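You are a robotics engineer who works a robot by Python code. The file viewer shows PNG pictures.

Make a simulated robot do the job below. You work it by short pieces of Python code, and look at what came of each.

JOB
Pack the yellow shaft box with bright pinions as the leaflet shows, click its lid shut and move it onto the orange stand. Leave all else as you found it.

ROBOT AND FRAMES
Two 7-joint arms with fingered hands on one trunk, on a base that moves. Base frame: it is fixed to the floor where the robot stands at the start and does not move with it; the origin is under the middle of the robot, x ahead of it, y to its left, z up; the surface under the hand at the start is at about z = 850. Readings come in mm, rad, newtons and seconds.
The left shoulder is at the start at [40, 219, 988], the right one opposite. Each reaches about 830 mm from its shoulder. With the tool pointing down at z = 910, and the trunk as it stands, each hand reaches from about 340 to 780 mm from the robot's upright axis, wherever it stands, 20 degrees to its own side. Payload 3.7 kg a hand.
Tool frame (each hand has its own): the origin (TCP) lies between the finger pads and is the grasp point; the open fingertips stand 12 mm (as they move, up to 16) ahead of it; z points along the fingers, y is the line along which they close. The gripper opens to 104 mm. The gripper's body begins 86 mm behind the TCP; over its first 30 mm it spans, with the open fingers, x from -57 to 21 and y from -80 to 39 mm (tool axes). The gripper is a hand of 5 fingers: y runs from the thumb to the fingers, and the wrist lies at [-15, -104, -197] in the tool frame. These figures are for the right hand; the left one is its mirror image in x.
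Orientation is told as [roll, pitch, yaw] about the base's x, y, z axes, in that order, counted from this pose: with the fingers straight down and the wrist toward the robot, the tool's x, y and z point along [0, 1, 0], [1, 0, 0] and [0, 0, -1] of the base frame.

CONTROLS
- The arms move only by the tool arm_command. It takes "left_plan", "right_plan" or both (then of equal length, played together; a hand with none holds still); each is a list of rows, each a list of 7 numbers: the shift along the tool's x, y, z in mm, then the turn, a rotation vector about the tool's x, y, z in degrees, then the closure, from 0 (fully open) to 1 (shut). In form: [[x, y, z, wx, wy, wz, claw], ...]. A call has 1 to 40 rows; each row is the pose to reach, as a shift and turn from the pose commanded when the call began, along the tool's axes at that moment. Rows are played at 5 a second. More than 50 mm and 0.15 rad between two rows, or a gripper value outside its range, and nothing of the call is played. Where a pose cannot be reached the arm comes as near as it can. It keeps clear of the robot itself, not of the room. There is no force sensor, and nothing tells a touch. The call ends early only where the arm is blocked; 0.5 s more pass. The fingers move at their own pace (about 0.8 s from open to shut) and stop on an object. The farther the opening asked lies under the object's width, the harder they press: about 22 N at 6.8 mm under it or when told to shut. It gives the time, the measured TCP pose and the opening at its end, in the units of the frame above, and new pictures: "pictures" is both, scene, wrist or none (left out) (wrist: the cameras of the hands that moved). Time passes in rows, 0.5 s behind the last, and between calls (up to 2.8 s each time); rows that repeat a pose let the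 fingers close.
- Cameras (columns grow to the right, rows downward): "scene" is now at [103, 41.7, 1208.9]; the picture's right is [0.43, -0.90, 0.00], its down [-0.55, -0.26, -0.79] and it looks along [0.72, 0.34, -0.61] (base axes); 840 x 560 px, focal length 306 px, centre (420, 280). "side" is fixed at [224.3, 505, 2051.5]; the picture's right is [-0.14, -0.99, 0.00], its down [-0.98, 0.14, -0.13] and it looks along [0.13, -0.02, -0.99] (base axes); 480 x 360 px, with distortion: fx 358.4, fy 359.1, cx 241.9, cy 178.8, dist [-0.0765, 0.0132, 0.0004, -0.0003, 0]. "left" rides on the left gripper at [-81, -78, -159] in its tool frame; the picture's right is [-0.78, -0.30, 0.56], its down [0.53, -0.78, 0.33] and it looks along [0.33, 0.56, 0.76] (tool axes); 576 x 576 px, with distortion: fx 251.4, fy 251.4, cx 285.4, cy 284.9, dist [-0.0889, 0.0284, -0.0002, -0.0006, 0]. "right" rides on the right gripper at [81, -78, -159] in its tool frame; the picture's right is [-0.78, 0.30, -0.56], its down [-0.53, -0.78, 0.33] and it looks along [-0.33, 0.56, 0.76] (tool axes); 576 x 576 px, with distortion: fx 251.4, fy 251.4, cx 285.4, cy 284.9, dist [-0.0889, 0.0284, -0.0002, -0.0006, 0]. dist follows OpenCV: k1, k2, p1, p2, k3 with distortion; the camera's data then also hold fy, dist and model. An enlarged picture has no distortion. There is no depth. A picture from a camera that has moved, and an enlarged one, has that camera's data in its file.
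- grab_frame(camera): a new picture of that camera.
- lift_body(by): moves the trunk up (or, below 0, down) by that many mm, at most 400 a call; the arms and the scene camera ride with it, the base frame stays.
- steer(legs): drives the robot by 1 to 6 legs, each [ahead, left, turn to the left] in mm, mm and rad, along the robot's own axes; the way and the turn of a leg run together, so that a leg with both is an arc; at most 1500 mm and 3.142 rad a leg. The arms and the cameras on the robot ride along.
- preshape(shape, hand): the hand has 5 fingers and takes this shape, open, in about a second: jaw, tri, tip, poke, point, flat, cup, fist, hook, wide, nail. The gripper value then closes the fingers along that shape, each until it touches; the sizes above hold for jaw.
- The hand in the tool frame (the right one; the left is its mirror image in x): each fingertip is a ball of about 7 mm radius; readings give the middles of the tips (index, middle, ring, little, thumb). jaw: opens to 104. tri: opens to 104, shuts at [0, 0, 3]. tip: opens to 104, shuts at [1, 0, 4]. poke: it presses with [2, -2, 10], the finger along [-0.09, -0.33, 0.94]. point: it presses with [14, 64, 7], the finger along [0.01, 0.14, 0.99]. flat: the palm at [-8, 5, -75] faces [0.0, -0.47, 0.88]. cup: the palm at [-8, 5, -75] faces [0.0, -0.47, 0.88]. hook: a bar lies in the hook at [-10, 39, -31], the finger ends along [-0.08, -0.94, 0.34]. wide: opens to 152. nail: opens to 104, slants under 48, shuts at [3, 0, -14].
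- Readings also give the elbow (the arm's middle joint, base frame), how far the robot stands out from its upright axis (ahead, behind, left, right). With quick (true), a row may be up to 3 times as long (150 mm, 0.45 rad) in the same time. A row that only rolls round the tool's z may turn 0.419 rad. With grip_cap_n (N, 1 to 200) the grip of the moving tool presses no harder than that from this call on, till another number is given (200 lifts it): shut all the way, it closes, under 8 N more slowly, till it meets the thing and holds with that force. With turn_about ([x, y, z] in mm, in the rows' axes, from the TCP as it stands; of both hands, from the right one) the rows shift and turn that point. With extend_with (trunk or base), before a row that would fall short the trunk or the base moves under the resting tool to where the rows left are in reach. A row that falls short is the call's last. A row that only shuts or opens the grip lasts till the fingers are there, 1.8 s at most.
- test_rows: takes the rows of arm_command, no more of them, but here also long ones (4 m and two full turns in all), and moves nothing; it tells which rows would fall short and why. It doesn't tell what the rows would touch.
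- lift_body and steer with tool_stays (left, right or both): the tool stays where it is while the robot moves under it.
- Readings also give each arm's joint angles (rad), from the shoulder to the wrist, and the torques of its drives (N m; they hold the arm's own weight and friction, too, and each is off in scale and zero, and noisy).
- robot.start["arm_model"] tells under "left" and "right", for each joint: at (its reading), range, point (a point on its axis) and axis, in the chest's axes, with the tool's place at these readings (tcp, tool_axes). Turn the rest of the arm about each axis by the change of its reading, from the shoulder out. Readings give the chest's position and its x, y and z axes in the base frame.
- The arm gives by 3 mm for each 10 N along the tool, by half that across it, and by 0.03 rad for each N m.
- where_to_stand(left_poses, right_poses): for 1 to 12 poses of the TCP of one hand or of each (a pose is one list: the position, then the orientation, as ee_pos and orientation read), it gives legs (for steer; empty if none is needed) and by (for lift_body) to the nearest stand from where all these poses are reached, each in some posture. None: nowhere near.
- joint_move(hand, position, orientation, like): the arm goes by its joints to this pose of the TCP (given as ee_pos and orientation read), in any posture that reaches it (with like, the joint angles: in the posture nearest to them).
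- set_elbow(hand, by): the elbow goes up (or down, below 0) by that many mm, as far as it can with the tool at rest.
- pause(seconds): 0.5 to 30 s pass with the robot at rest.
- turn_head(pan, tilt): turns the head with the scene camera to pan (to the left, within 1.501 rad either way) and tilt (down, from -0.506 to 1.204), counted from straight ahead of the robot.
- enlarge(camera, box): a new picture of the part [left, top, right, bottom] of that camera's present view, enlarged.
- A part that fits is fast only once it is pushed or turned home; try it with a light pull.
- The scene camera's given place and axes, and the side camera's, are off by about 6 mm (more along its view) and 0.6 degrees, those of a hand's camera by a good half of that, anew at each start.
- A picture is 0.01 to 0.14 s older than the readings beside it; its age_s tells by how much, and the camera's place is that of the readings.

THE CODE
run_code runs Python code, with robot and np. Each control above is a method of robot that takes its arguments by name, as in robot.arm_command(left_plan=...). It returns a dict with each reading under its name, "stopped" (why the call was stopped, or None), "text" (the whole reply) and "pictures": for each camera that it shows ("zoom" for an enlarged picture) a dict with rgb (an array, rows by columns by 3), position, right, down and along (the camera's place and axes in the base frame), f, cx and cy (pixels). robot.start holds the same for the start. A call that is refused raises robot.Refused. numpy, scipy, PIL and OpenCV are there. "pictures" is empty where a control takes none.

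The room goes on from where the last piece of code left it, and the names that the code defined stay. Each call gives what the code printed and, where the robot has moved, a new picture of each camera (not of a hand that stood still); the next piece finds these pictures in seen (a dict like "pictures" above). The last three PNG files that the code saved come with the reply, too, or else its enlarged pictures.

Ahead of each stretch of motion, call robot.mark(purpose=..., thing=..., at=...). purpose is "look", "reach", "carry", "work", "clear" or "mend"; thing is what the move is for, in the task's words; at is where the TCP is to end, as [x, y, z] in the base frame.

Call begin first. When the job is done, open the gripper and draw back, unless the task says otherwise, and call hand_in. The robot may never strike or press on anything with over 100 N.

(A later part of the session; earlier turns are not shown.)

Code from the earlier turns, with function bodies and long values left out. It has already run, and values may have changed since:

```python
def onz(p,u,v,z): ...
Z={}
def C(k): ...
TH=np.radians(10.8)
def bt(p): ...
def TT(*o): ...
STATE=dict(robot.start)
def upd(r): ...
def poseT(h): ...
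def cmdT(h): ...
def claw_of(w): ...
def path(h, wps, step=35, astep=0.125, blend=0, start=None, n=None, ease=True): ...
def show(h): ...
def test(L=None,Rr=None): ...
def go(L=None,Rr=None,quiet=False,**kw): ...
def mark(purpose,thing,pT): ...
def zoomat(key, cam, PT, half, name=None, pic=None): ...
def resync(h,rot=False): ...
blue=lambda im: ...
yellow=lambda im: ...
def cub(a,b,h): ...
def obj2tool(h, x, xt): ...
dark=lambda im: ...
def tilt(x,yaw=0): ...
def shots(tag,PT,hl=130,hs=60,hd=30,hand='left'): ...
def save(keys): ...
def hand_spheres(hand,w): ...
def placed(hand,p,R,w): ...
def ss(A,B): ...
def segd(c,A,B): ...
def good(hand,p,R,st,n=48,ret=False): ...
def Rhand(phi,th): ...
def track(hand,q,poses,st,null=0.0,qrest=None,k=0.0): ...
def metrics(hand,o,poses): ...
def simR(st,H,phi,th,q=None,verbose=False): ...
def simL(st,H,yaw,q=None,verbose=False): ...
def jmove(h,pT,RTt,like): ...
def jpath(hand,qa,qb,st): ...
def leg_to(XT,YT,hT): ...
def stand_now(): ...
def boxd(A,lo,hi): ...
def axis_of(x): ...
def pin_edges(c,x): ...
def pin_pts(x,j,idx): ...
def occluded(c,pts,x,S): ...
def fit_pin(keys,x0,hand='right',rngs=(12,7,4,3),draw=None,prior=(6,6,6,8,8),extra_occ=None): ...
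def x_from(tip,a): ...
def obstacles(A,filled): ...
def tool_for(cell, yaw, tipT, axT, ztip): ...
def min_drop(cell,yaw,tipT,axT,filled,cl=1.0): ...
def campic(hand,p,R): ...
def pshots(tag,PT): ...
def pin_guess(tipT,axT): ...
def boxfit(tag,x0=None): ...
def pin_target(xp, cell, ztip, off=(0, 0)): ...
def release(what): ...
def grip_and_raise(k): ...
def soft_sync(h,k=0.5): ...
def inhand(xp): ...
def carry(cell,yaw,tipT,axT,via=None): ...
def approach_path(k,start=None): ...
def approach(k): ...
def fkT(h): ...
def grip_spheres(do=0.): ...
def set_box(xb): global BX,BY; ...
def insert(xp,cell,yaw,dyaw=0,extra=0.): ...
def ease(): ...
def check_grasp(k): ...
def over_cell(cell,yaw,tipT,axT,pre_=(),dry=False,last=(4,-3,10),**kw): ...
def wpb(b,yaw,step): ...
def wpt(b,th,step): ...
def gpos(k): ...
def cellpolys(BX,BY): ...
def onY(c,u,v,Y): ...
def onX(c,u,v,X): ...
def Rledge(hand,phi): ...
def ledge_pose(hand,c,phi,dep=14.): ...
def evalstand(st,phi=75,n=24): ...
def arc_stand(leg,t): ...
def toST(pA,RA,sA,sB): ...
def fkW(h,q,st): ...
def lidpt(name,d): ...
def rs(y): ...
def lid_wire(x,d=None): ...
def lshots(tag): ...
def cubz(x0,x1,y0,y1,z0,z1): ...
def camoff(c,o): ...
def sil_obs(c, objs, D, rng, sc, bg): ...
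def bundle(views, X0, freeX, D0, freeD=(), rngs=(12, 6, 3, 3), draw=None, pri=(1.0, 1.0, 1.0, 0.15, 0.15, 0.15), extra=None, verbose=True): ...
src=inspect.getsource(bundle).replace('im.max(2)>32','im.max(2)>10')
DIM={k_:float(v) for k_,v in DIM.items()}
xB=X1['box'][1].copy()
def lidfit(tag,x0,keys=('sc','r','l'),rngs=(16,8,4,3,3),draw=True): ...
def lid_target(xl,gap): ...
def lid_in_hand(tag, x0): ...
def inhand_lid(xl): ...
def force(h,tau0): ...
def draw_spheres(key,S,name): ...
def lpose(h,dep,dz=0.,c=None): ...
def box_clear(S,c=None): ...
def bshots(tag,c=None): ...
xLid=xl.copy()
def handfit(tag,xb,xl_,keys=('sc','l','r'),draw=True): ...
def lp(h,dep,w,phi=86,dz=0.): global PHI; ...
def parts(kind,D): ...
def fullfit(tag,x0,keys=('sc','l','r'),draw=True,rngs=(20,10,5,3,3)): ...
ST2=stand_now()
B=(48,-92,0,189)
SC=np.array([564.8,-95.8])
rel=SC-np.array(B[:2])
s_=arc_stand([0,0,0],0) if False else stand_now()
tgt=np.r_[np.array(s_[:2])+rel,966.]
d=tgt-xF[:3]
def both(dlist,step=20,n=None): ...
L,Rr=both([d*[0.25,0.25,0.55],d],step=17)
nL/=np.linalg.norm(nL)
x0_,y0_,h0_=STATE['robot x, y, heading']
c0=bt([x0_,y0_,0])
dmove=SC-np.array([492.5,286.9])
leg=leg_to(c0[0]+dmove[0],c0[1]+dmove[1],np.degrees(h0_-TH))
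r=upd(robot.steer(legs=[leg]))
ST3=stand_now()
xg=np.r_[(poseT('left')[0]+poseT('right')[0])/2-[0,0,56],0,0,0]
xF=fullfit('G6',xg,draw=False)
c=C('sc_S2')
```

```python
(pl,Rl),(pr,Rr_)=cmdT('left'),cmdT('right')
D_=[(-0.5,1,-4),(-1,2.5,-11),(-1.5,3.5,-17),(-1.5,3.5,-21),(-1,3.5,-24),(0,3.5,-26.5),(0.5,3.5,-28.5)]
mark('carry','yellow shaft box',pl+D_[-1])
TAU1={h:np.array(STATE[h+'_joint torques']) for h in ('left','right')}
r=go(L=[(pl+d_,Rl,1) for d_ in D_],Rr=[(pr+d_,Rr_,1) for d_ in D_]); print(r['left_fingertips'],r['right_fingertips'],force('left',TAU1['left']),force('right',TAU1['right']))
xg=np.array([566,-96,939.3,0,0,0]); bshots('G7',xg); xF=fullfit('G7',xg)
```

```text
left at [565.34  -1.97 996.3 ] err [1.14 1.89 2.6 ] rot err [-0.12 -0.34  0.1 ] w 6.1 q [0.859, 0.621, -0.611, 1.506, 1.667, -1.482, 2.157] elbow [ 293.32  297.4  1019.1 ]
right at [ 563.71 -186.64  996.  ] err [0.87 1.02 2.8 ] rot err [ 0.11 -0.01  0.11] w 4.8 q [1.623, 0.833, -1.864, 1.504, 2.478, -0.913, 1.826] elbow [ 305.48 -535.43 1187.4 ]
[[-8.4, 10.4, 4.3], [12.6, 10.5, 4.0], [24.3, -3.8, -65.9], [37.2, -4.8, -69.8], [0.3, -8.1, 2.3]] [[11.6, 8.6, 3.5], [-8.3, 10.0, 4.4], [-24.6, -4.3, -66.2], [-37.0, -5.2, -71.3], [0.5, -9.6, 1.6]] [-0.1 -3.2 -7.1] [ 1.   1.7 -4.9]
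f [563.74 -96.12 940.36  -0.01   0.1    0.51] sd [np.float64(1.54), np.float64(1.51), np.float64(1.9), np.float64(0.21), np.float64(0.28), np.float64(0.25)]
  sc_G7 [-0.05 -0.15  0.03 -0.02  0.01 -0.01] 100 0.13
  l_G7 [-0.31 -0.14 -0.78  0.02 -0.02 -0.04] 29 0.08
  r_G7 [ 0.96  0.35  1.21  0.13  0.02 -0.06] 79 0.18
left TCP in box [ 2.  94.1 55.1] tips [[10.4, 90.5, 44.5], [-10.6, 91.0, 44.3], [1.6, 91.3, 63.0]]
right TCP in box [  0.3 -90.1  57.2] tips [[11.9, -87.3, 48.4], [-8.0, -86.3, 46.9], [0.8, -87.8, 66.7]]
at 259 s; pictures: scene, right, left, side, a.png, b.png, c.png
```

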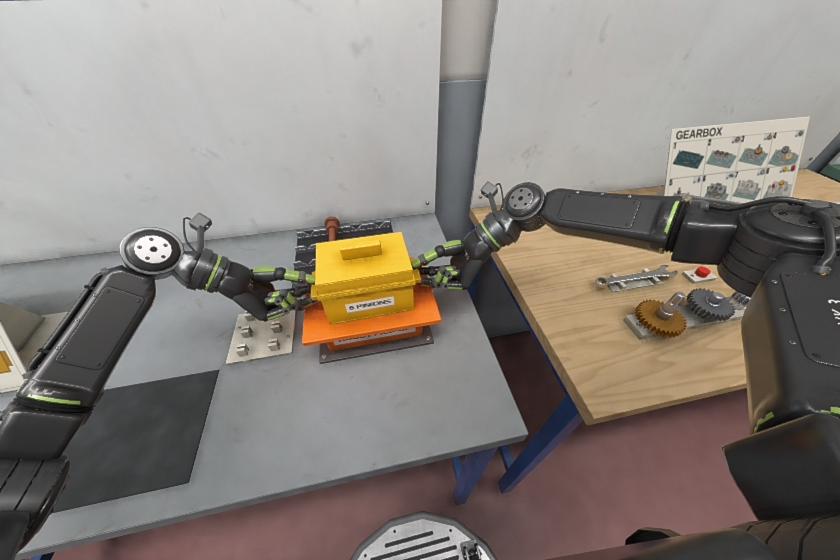

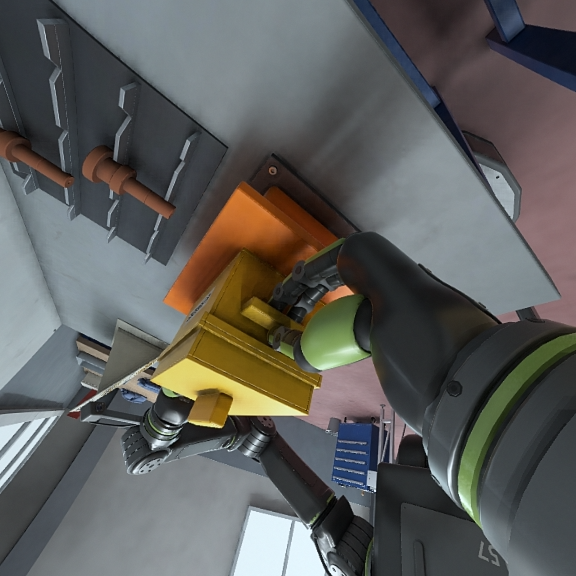

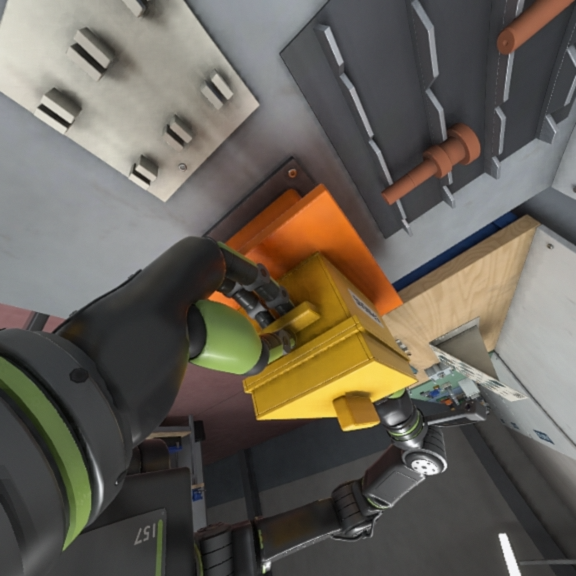

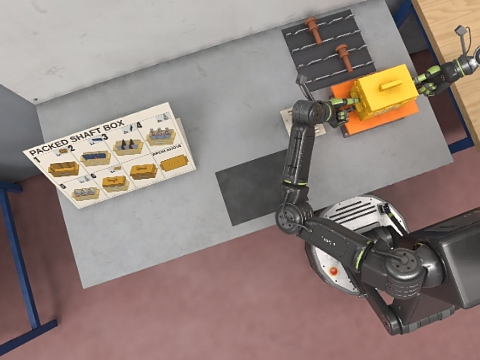

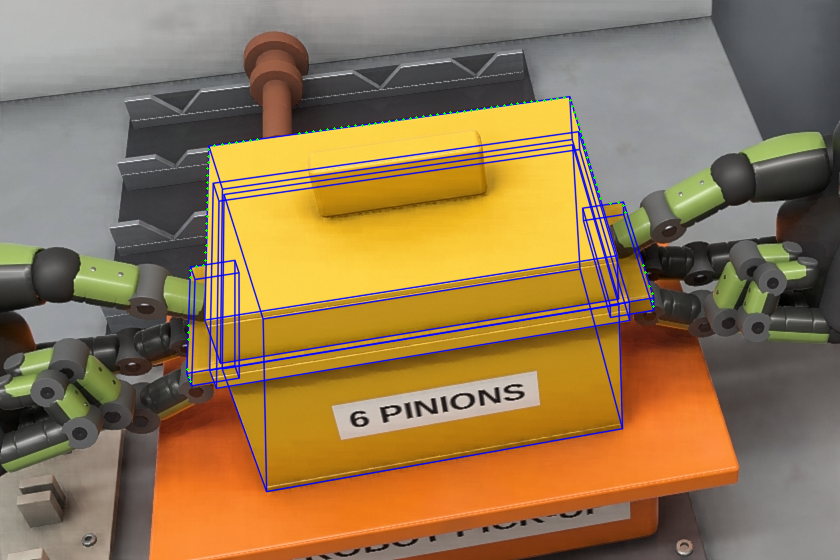

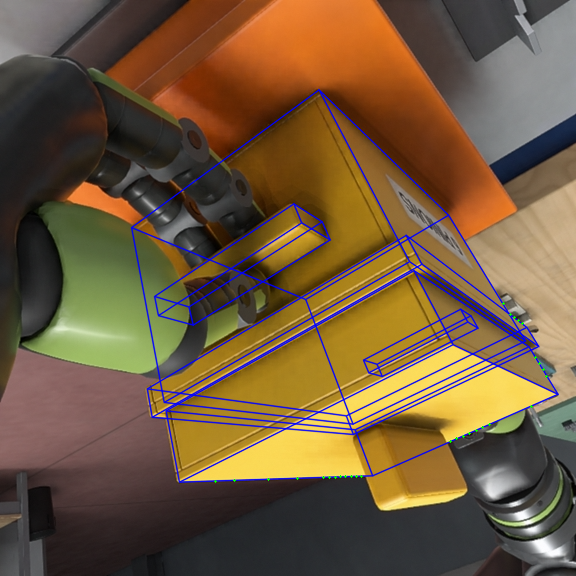

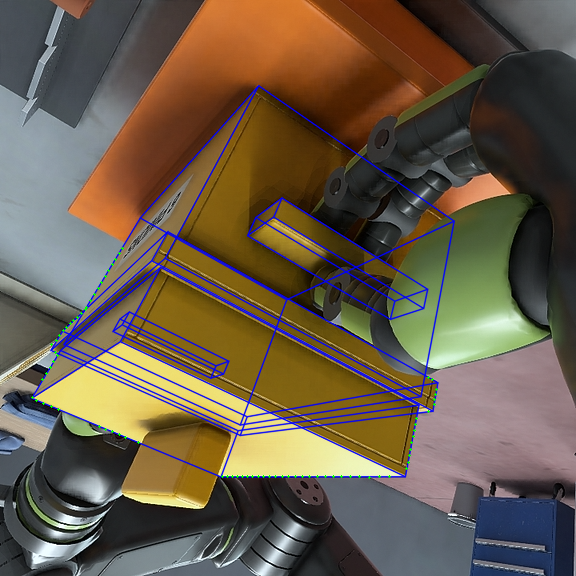

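```python
PL={}
for h,s in (('left',1),('right',-1)):
    p,R=cmdT(h)
    P=[(p+[0,0,-1.8],R,claw_of(14.5)),(p+[0,s*1,-2],R,claw_of(14.5)),(p+[0,s*7,-2],R,claw_of(17.8)),(p+[0,s*16,-1.5],R,claw_of(21.5)),(p+[-2,s*29,1],R,claw_of(26))]
    P+=path(h,[(p+[-35,s*65,35],Rledge(h,80),claw_of(50),24),(p+[-115,s*95,70],Rledge(h,72),claw_of(80),26)],start=P[-1],blend=1.0,n=7)
    o=track(h,STATE[h+'_joint angles'],P,ST3,0.12)
    print(h,metrics(h,o,P),[round(box_clear(placed(h,a[0]+[0,0,2],a[1],104*(1-a[2])),xF)) for a in P],[round(boxd(placed(h,a[0],a[1],104*(1-a[2])),[480,-221,850],[650,30,940])) for a in P],o[-1][2][3].round())
    PL[h]=P
test(L=PL['left'],Rr=PL['right'])
```

```text
left [  0.45  34.09 111.19   0.     1.46   0.09] [0, 1, 2, 6, 18, 24, 39, 54, 68, 87, 108, 119] [8, 8, 9, 12, 17, 24, 41, 57, 69, 81, 93, 101] [ 214.  403. 1109.]
right [  0.42  34.07 258.24   0.     0.91   0.09] [0, 0, 2, 5, 17, 24, 38, 53, 68, 87, 108, 118] [8, 8, 9, 11, 16, 24, 41, 57, 69, 81, 93, 101] [ 198. -613. 1203.]
every row is in reach
left fingertips at the last pose, as now bent (base frame): [[432.0, 176.0, 1053.0], [411.0, 172.0, 1053.0], [387.0, 231.0, 1089.0], [374.0, 232.0, 1091.0], [424.0, 170.0, 1072.0]]
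right fingertips at the last pose, as now bent (base frame): [[503.0, -190.0, 1054.0], [485.0, -193.0, 1054.0], [480.0, -258.0, 1088.0], [469.0, -264.0, 1090.0], [493.0, -188.0, 1072.0]]
at 259 s; pictures: scene, side
```

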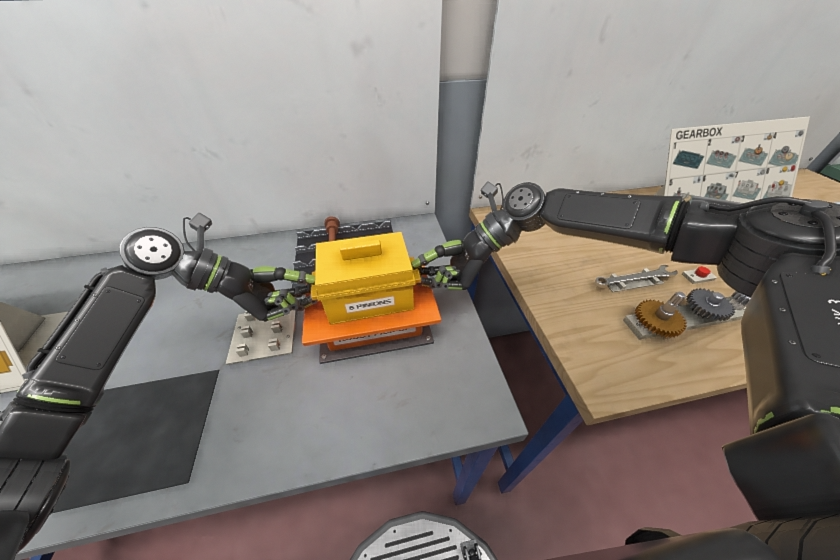

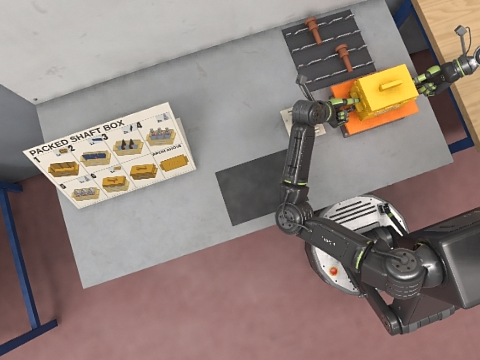

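```python
mark('clear','yellow shaft box',PL['left'][-1][0])
r=go(L=PL['left'],Rr=PL['right']); print(r['stopped'])
xg=np.array([564,-96,940,0,0,0.5]); bshots('G8',xg)
X,D,O=bundle({k_+'_G8':['box','lid'] for k_ in ('sc','l','r')},{'box':('box',xg),'lid':('lid',xg+[0,0,73.15,0,0,0])},{'box':[0,1,2,5],'lid':[0,1,2,3,4,5]},DIM,rngs=(14,7,3,3))
print('lid over box bottom',X['lid'][1][2]-X['box'][1][2])
zoomat('sc_end','scene',(565,-96,960),85,'a.png'); zoomat('sd_end','side',(700,-60,900),75,'b.png'); zoomat('r_end','right',(565,-96,990),110,'c.png')
```

```text
left at [ 449.13   92.17 1066.2 ] err [-0.08  1.03  2.5 ] rot err [-0.02  0.04  0.1 ] w 78.2 q [0.853, 1.018, -0.466, 1.951, 1.843, -1.689, 2.407] elbow [ 222.08  389.28 1080.  ]
right at [ 446.07 -280.86 1064.7 ] err [-1.77  1.8   1.5 ] rot err [-0.21 -0.13  0.09] w 79.1 q [2.033, 1.237, -1.963, 1.96, 2.217, -1.183, 2.161] elbow [ 192.7 -609.  1227. ]
None
box [566.94 -95.29 938.57   0.     0.     0.75] sd [np.float64(1.29), np.float64(1.52), np.float64(1.52), np.float64(0.42)]
lid [ 563.91  -95.4  1014.13   -0.03   -0.12    0.47] sd [np.float64(1.08), np.float64(1.37), np.float64(1.28), np.float64(0.23), np.float64(0.27), np.float64(0.23)]
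  sc_G8 [ 0.05  0.18  0.08 -0.01 -0.04  0.05] 86 0.07
  l_G8 [-0.38  0.02 -1.91  0.    0.01 -0.02] 14 0.27
  r_G8 [ 0.22 -0.24  0.06  0.13  0.   -0.06] 84 0.06
lid over box bottom 75.55885276524327
at 262 s; pictures: scene, right, left, side, a.png, b.png, c.png
```

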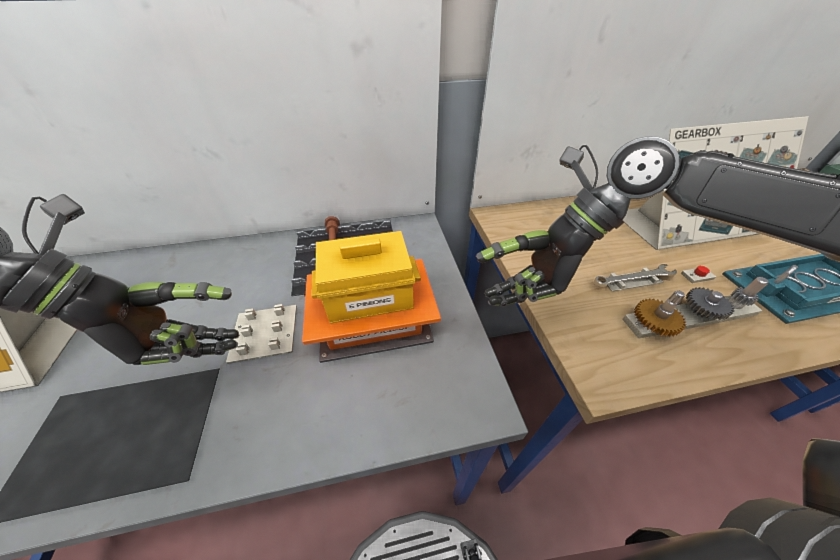

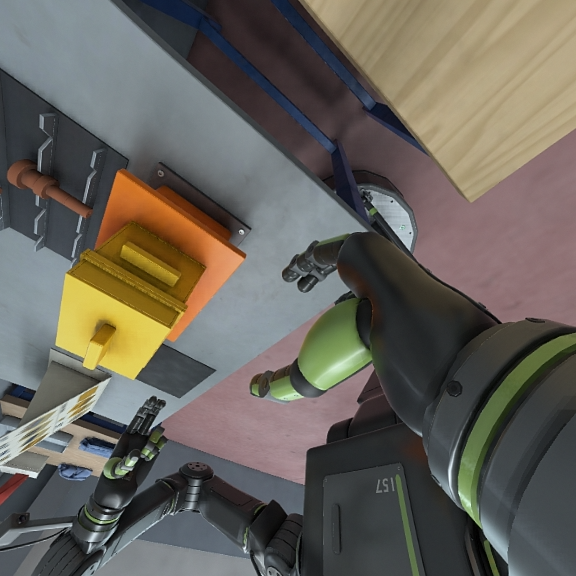

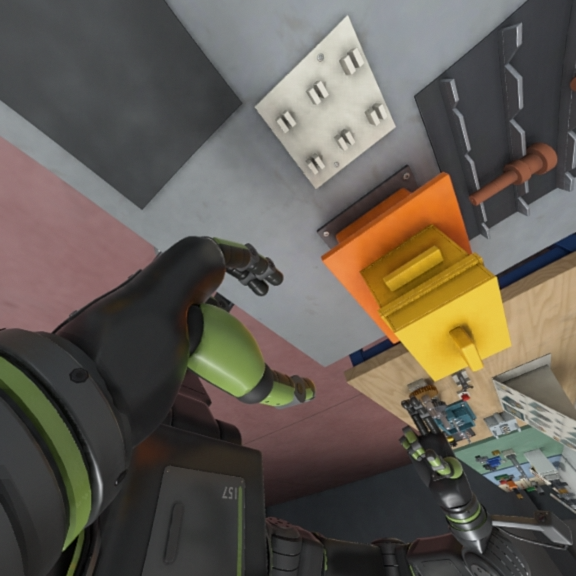

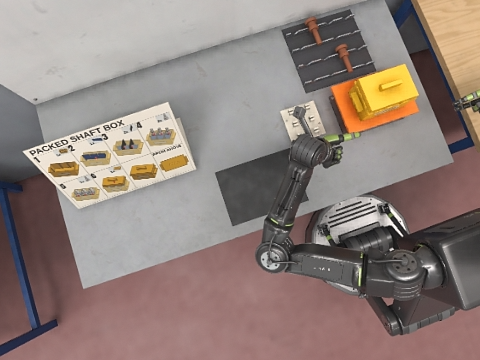

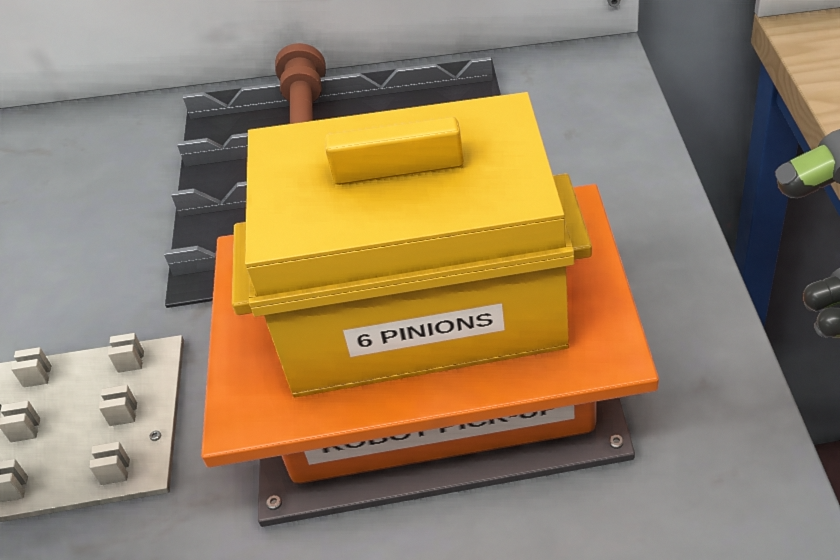

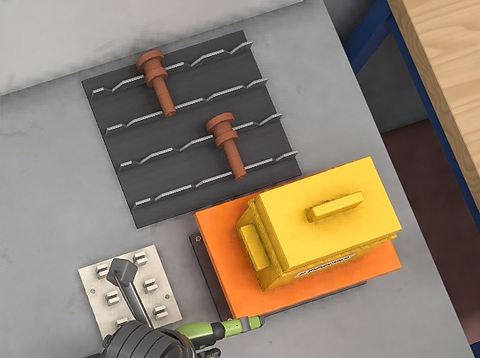

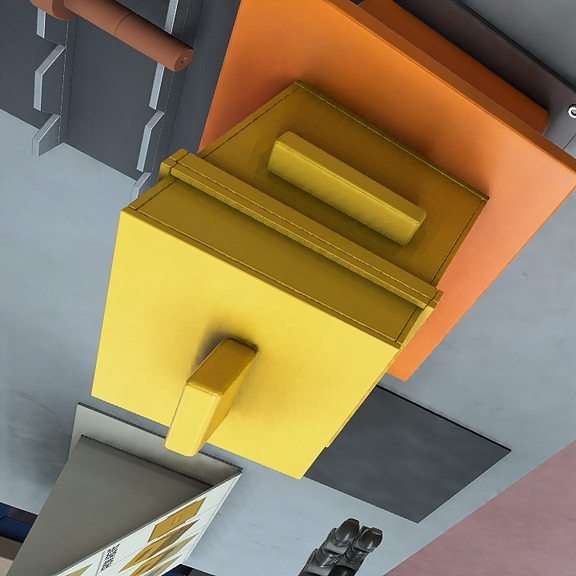

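```python
exec(src.replace("def bundle(","def bundle2(").replace("S.append((im[...,0]+im[...,1])/2-im[...,2])","S.append(2*((im[...,1]-im[...,2])-0.47*(im[...,0]-im[...,2])))"))
for tag in ('G8',):
    X,D,O=bundle2({k_+'_'+tag:['box','lid'] for k_ in ('sc','l','r')},{'box':('box',xg),'lid':('lid',xg+[0,0,73.15,0,0,0])},{'box':[0,1,2,5],'lid':[0,1,2,3,4,5]},DIM,rngs=(14,7,3,3),draw={'sc_G8':'a.png','r_G8':'b.png'})
    print('lid - box',(X['lid'][1]-X['box'][1]).round(2))
X,D,O=bundle2({k_+'_G1':['box','lid'] for k_ in ('sc','l','r')},{'box':('box',xB),'lid':('lid',xLid)},{'box':[0,1,2,5],'lid':[0,1,2,3,4,5]},DIM,rngs=(14,7,3,3),verbose=False)
print('before the carry: lid - box',(X['lid'][1]-X['box'][1]).round(2))
```

```text
box [564.65 -96.02 940.65   0.     0.     0.74] sd [np.float64(1.11), np.float64(1.4), np.float64(1.55), np.float64(0.15)]
lid [ 564.57  -95.98 1014.02    0.02   -0.11    0.51] sd [np.float64(1.1), np.float64(1.39), np.float64(1.55), np.float64(0.16), np.float64(0.2), np.float64(0.14)]
  sc_G8 [-0.03 -0.1   0.6  -0.02 -0.04 -0.  ] 213 0.11
  l_G8 [-0.2   0.41 -1.48  0.01 -0.01 -0.01] 113 0.13
  r_G8 [ 1.19 -1.58 -0.11  0.18  0.02 -0.05] 157 0.1
lid - box [-0.08  0.04 73.37  0.02 -0.11 -0.23]
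before the carry: lid - box [-0.1   0.07 73.28 -0.03  0.05 -0.28]
at 262 s; pictures: a.png, b.png
```

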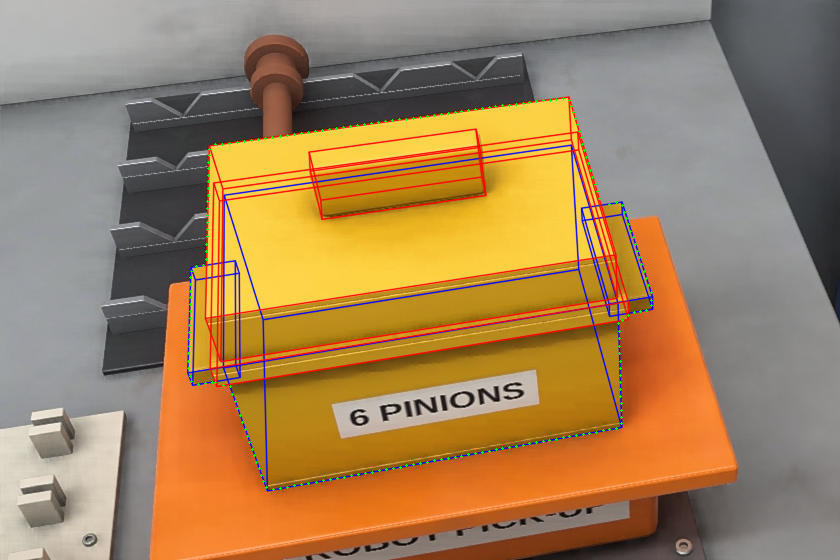

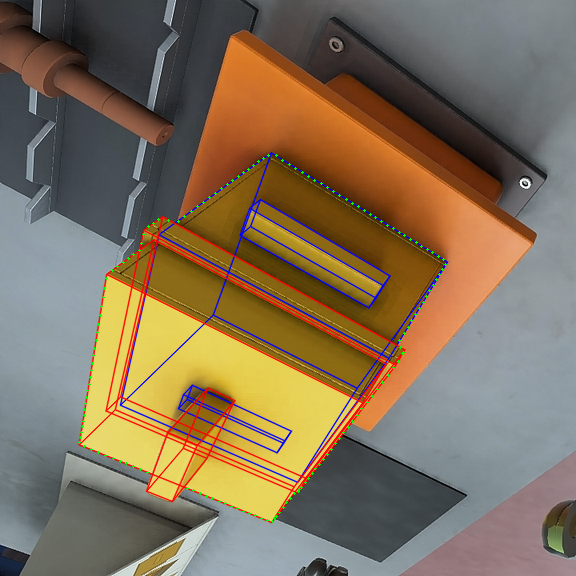

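Request:
hand_in()

```text
Handed in.
```

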